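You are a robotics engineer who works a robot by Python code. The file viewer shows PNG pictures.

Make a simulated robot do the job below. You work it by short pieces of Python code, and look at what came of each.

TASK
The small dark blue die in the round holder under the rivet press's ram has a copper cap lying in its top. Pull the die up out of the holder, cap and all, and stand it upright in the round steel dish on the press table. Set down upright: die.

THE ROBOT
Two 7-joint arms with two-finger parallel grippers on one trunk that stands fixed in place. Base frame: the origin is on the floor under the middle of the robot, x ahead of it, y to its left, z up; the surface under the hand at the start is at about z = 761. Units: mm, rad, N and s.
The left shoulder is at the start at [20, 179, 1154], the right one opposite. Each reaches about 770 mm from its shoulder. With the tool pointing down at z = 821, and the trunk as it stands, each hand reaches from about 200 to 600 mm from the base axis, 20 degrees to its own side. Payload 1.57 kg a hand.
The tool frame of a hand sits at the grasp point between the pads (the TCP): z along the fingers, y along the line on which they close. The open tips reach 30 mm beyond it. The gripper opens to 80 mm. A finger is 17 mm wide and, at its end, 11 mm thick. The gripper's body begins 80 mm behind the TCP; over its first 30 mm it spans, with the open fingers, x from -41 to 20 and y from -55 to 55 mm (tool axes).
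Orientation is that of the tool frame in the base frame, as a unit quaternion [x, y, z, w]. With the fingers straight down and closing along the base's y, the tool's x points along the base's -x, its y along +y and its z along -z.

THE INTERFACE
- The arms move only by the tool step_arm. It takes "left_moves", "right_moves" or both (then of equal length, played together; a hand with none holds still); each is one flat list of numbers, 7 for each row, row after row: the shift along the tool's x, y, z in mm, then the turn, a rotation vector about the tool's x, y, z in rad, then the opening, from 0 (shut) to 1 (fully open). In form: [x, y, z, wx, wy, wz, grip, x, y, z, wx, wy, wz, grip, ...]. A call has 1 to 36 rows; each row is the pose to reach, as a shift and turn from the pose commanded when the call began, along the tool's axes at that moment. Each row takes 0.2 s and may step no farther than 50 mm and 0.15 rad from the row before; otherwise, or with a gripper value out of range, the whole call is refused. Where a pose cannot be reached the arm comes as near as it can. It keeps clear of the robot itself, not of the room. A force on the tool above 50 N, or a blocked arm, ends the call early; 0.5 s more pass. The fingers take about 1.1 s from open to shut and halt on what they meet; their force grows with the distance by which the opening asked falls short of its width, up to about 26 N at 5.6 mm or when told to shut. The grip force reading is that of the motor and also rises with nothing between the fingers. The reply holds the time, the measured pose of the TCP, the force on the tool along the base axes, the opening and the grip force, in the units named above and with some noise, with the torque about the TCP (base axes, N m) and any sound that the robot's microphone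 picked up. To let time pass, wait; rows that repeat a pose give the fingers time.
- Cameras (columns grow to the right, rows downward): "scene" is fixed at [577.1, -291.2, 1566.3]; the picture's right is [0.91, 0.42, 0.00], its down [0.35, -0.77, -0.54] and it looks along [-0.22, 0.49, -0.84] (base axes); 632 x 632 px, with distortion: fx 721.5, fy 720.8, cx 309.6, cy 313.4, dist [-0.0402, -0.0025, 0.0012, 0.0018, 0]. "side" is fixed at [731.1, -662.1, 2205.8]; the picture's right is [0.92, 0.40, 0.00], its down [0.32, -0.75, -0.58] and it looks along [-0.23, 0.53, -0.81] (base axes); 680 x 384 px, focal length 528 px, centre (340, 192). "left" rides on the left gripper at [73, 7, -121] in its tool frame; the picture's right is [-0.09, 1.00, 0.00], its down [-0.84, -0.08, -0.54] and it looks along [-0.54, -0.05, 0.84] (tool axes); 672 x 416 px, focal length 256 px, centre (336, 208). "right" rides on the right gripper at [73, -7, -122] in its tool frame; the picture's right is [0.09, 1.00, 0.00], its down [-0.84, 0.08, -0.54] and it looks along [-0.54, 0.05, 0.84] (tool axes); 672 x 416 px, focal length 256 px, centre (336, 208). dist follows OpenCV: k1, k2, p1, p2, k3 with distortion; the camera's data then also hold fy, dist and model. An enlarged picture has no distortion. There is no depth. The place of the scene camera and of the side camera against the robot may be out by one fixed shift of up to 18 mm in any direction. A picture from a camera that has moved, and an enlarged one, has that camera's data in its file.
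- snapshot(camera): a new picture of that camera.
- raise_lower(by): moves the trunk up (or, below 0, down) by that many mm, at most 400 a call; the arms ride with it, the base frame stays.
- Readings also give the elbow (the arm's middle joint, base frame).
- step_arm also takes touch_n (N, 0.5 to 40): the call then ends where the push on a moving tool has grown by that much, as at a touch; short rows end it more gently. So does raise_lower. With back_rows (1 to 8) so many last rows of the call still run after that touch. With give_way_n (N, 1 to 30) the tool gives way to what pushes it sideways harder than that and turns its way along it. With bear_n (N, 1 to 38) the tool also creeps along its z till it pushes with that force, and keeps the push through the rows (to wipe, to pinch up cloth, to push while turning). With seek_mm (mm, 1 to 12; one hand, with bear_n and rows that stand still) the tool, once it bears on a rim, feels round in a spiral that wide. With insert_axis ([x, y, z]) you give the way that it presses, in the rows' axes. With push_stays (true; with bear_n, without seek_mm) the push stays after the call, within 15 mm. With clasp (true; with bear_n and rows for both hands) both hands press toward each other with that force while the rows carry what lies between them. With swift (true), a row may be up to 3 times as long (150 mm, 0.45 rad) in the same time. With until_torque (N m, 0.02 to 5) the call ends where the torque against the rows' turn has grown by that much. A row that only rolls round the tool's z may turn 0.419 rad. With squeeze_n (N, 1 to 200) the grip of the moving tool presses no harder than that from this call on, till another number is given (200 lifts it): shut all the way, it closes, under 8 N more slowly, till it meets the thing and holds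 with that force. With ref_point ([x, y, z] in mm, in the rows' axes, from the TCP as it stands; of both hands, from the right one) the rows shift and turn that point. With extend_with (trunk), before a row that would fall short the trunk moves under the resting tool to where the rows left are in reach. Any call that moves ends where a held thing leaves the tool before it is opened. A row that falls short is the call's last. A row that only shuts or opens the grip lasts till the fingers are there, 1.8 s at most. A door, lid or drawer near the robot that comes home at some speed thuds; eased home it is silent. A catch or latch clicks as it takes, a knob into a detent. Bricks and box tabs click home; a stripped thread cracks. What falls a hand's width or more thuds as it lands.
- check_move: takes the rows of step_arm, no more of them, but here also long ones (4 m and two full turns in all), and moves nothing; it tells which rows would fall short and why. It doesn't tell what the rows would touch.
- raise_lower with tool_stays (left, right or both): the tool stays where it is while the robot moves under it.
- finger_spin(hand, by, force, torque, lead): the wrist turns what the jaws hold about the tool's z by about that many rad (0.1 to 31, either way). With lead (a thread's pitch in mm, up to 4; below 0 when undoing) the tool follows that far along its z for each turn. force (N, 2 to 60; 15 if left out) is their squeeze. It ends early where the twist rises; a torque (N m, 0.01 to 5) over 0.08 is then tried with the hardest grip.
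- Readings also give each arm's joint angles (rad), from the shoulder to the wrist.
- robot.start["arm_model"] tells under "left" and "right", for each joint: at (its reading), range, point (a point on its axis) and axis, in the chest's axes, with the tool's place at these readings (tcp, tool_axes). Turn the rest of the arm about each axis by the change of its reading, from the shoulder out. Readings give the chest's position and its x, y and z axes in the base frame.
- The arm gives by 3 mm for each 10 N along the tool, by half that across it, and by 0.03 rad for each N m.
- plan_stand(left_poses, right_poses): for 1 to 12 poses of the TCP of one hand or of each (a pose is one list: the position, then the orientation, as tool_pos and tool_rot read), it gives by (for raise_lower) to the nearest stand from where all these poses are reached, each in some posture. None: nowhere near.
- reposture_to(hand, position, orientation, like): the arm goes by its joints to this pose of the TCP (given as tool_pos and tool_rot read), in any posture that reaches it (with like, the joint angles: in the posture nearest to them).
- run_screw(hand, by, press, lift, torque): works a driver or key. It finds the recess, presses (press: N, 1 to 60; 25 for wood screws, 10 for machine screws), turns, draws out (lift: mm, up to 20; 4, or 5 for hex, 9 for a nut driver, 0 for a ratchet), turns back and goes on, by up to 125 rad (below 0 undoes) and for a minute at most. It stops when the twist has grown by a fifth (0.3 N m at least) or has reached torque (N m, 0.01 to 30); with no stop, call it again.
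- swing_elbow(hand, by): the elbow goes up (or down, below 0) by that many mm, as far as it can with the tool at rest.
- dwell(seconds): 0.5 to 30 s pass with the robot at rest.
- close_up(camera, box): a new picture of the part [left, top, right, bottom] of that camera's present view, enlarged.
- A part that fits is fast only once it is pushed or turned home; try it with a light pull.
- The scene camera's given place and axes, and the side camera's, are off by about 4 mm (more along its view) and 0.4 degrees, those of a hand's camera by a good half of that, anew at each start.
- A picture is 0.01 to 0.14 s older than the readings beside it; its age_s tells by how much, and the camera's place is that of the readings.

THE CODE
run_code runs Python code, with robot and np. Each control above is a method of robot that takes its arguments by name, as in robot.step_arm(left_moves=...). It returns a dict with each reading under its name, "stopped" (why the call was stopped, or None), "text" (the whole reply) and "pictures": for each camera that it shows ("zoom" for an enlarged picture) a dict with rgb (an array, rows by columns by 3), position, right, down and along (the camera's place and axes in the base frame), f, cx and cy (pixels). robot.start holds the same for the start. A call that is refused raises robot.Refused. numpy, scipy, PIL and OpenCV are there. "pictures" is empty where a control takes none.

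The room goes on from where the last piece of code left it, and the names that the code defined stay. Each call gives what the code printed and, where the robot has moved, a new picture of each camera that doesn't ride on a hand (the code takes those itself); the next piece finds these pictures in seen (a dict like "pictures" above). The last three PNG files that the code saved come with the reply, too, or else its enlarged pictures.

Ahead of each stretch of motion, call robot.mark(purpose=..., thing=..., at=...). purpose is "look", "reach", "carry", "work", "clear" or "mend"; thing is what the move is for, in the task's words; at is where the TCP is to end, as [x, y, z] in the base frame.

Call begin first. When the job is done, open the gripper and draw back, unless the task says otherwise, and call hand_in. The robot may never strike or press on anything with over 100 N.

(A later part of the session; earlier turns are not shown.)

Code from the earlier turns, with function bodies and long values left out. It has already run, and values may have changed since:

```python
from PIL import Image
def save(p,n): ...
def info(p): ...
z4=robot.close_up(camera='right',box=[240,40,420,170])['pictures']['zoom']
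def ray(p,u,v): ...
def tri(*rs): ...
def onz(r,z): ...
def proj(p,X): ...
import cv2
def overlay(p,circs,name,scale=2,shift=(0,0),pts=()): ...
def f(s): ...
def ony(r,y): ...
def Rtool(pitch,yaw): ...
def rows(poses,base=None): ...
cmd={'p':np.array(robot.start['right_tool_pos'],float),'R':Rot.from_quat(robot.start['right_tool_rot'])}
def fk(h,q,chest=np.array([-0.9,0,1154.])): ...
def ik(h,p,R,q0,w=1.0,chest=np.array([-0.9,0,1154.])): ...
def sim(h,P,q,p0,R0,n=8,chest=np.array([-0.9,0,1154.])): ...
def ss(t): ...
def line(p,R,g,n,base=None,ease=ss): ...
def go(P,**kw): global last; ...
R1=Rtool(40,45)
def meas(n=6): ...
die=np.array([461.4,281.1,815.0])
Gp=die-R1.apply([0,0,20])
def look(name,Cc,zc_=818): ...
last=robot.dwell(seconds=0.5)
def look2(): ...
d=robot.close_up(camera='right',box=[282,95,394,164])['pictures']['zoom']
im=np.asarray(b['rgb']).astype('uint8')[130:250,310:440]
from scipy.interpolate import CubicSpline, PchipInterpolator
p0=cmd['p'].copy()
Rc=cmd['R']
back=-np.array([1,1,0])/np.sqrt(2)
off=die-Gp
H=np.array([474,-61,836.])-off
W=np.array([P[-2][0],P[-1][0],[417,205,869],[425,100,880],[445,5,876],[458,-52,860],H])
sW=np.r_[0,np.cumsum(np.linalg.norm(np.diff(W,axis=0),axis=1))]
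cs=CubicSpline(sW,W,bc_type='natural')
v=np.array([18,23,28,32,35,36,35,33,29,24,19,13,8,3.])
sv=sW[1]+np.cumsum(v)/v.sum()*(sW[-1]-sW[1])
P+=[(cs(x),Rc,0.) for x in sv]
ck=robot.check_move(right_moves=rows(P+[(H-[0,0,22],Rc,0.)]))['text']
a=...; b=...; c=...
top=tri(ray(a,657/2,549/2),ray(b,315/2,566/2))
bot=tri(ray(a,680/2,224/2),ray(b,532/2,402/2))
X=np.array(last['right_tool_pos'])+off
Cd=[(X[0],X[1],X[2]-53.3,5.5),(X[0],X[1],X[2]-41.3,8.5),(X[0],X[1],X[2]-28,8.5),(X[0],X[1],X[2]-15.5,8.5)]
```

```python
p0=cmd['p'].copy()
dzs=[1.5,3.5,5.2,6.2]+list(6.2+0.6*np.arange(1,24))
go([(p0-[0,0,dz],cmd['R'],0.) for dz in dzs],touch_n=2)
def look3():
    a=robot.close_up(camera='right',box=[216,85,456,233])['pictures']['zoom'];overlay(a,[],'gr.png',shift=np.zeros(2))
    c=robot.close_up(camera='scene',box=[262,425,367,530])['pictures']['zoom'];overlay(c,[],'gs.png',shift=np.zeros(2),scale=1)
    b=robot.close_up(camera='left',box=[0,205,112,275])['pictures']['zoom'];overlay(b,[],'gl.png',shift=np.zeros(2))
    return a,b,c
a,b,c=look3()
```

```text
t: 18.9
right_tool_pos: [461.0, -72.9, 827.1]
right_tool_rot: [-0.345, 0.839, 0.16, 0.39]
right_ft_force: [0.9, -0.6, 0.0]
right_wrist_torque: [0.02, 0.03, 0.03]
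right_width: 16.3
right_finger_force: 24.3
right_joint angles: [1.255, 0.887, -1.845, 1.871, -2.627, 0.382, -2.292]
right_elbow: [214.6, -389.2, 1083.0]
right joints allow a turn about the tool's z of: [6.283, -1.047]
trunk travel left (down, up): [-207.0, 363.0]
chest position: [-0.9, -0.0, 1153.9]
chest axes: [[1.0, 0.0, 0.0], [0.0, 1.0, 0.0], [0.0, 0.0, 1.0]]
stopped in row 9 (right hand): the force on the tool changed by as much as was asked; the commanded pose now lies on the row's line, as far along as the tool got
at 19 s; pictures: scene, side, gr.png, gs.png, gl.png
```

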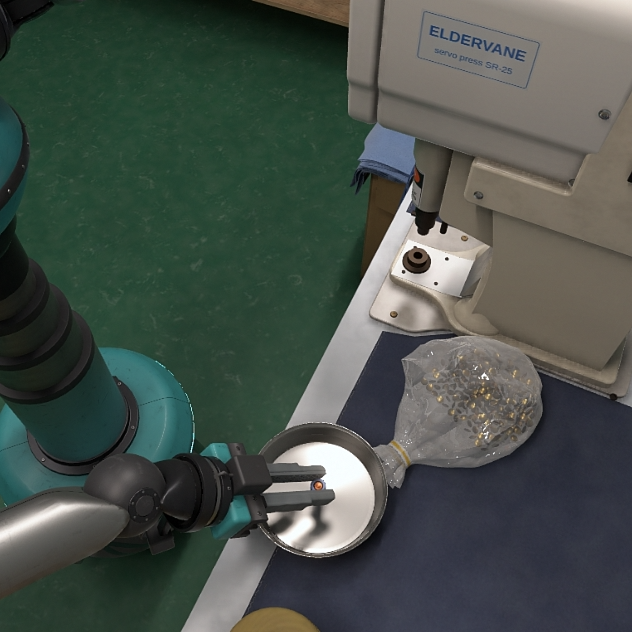

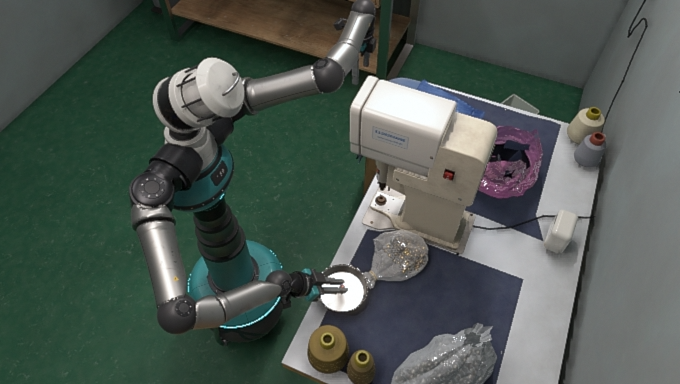

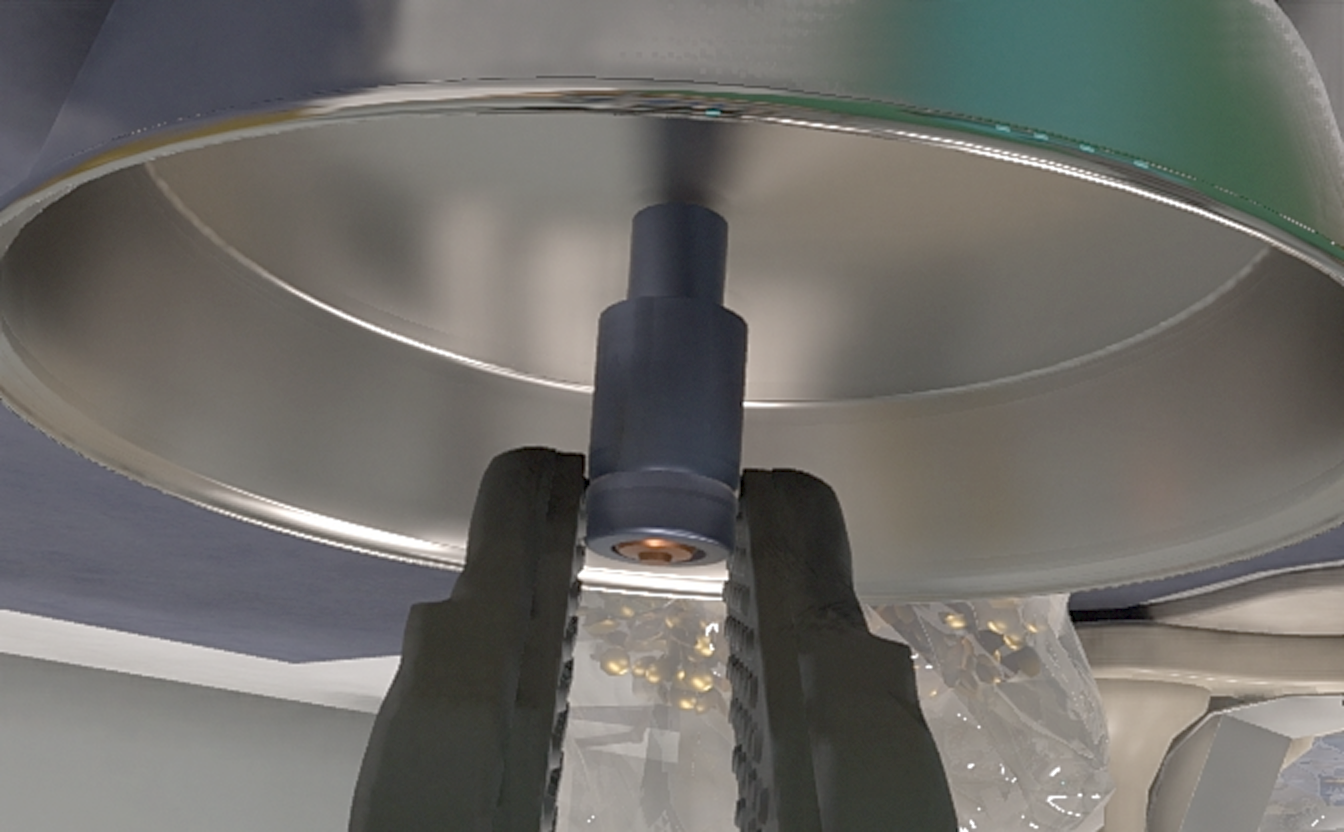

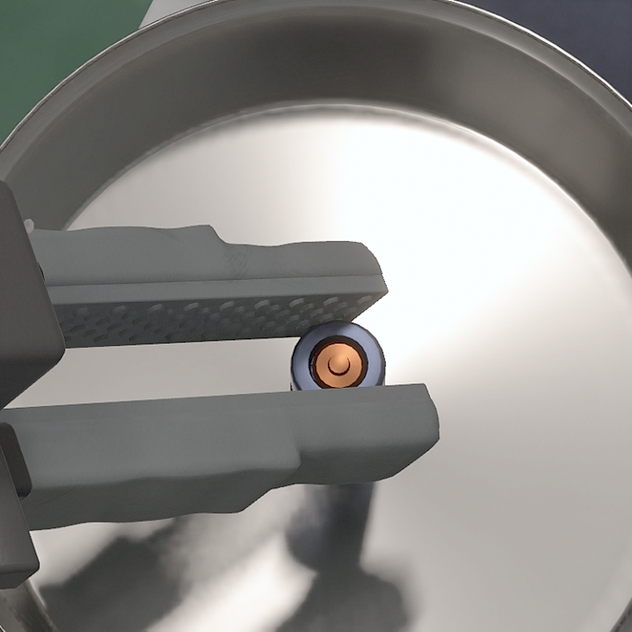

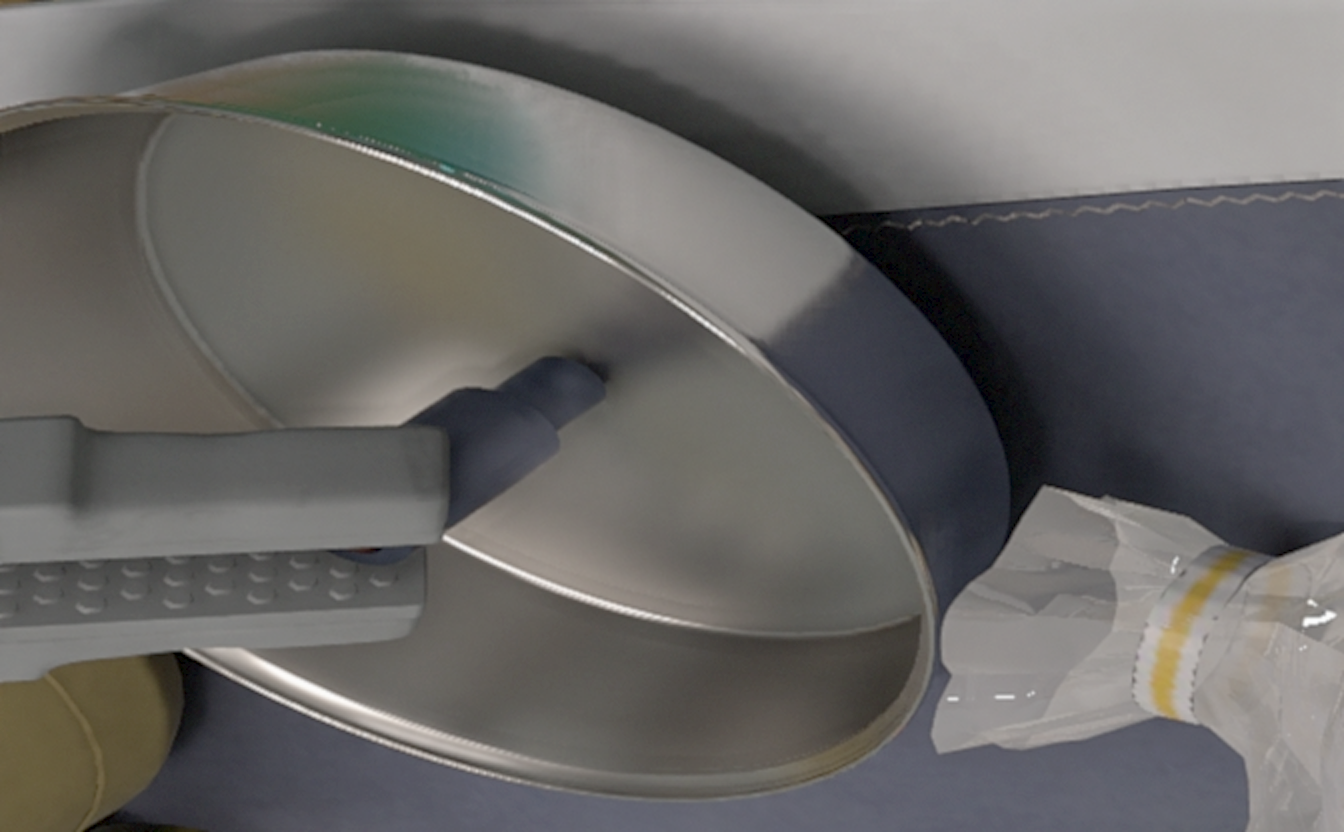

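```python
endp=cmd['p']-R1.apply([0,0,80])+[0,0,50]
robot.mark(purpose='clear',thing='small dark blue die',at=endp.tolist())
go([(cmd['p'],cmd['R'],g) for g in (0.18,0.25,0.5)])
a,b,c=look3()
print(robot.check_move(right_moves=rows(line(endp,cmd['R'],1.0,9)))['text'])
```

```text
t: 19.8
right_tool_pos: [460.9, -72.9, 827.1]
right_tool_rot: [-0.345, 0.839, 0.16, 0.39]
right_ft_force: [1.0, 0.0, -0.5]
right_mean force: [0.0, -0.06, 0.11]
right_wrist_torque: [-0.01, 0.0, 0.0]
right_width: 40.0
right_finger_force: 0.1
right_joint angles: [1.253, 0.887, -1.845, 1.871, -2.627, 0.382, -2.29]
right_elbow: [214.6, -389.2, 1083.0]
right joints allow a turn about the tool's z of: [6.283, -1.047]
trunk travel left (down, up): [-207.0, 363.0]
chest position: [-0.9, -0.0, 1153.9]
chest axes: [[1.0, 0.0, 0.0], [0.0, 1.0, 0.0], [0.0, 0.0, 1.0]]
every row is in reach
at 20 s; pictures: scene, side, gr.png, gs.png, gl.png
```

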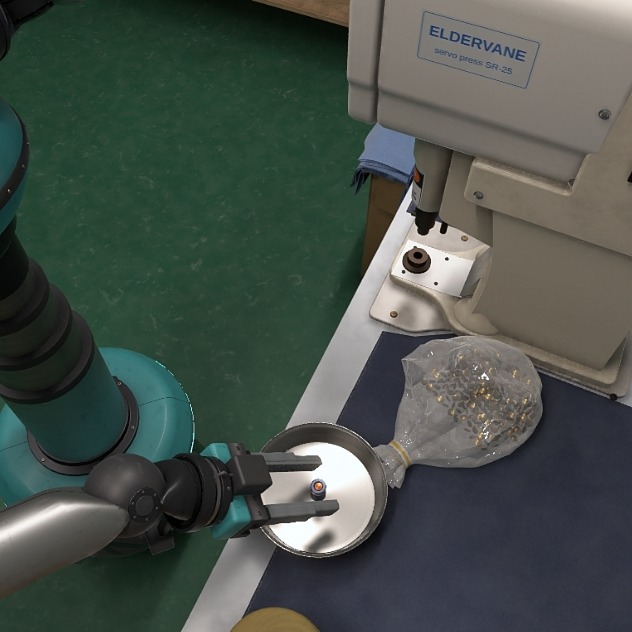

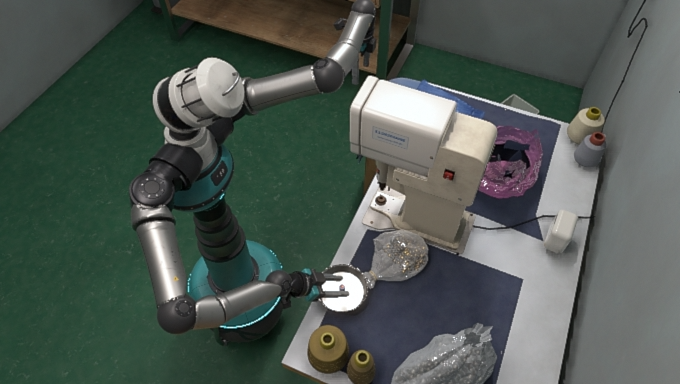

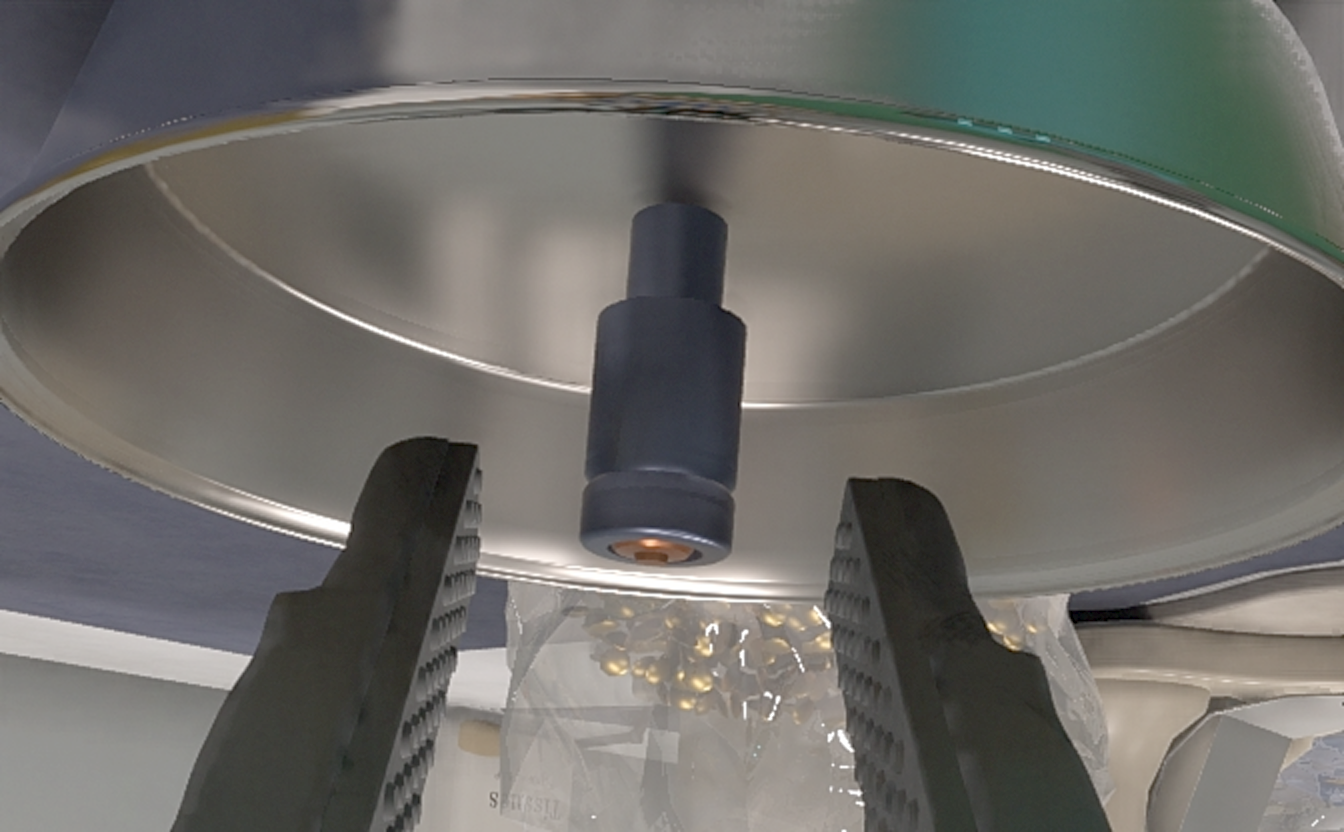

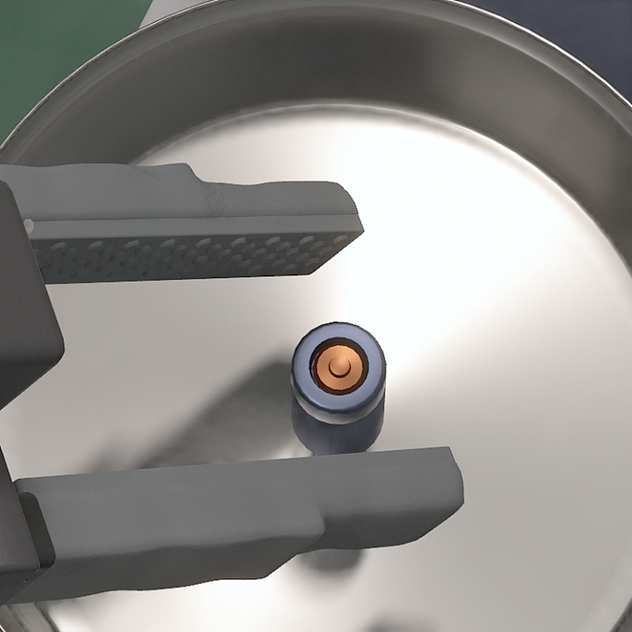

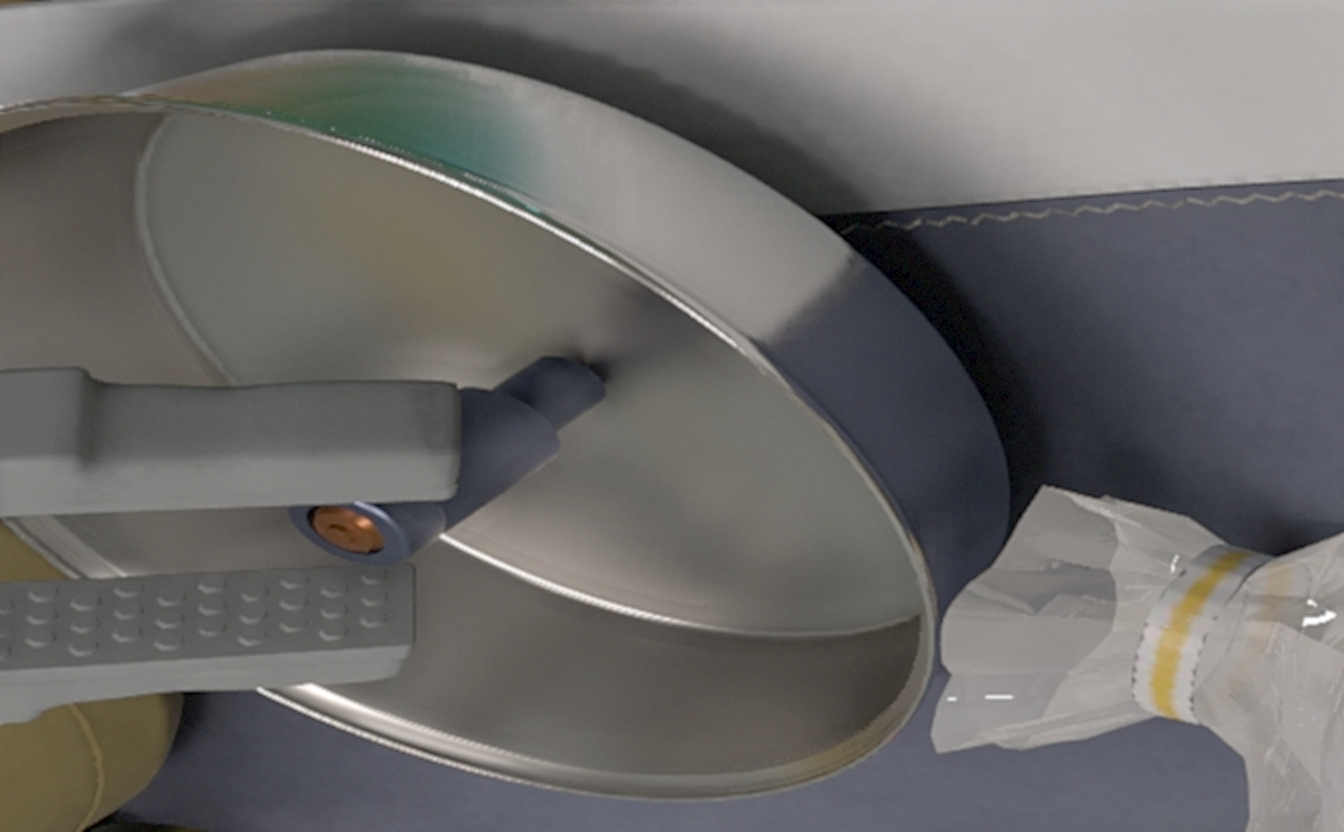

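```python
go(line(endp,cmd['R'],1.0,9))
c=robot.close_up(camera='scene',box=[235,405,405,575])['pictures']['zoom'];save(c,'gs.png')
b=robot.close_up(camera='left',box=[0,205,112,275])['pictures']['zoom'];save(b,'gl.png')
e=robot.close_up(camera='scene',box=[370,190,475,295])['pictures']['zoom'];save(e,'e.png')
```

```text
t: 22.0
right_tool_pos: [415.0, -116.4, 928.9]
right_tool_rot: [-0.343, 0.838, 0.161, 0.392]
right_ft_force: [0.3, 0.3, -1.3]
right_wrist_torque: [-0.01, 0.06, -0.05]
right_width: 78.7
right_finger_force: 0.0
right_joint angles: [1.592, 1.19, -1.953, 2.222, -2.283, 0.473, -2.51]
right_elbow: [153.7, -440.3, 1145.7]
right joints allow a turn about the tool's z of: [6.283, -1.222]
trunk travel left (down, up): [-207.0, 363.0]
chest position: [-0.9, -0.0, 1153.9]
chest axes: [[1.0, 0.0, 0.0], [0.0, 1.0, 0.0], [0.0, 0.0, 1.0]]
at 22 s; pictures: scene, side, gs.png, gl.png, e.png
```

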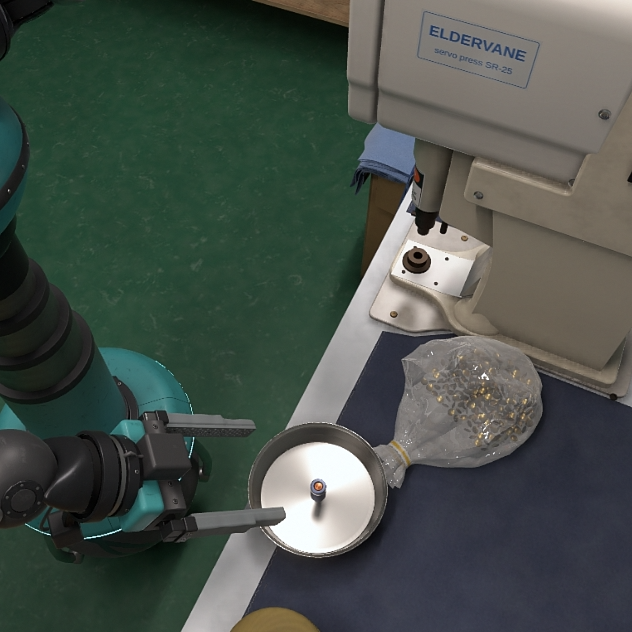

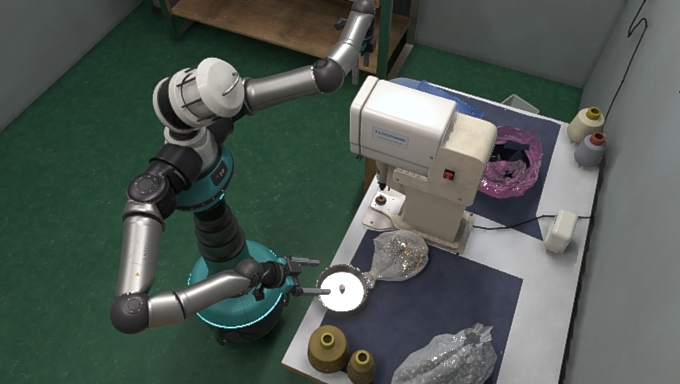

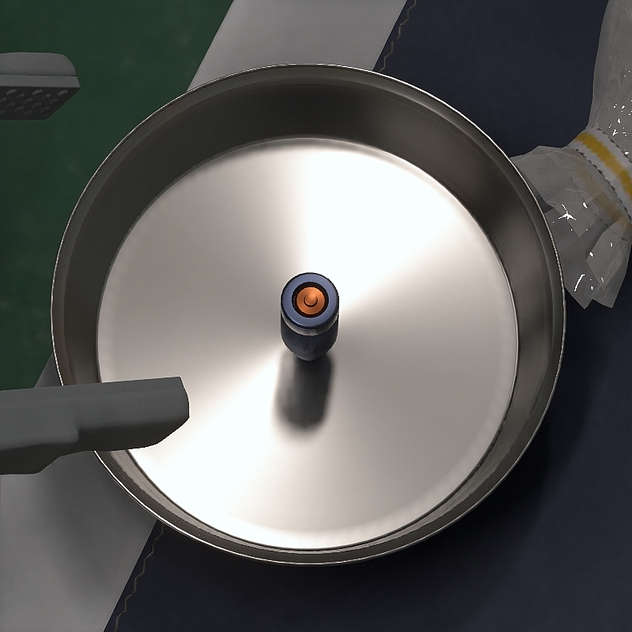

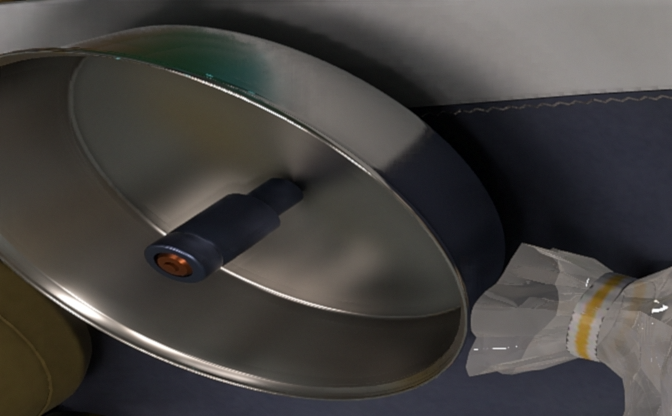

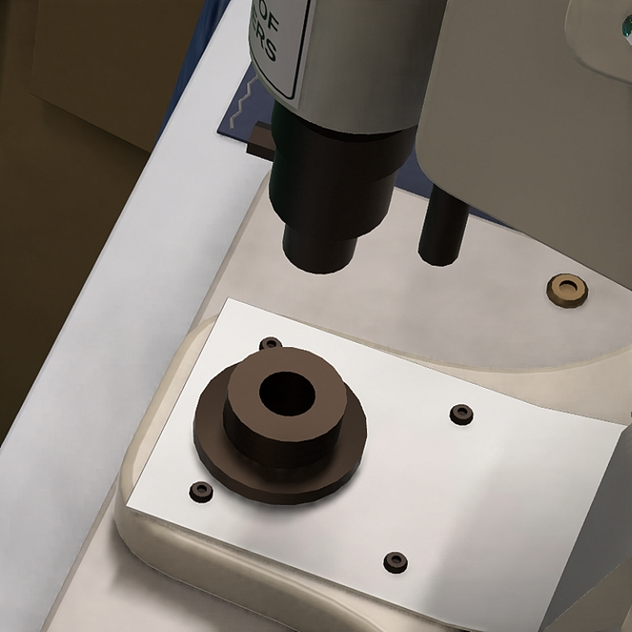

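Request:
hand_in()

```text
Handed in.
```

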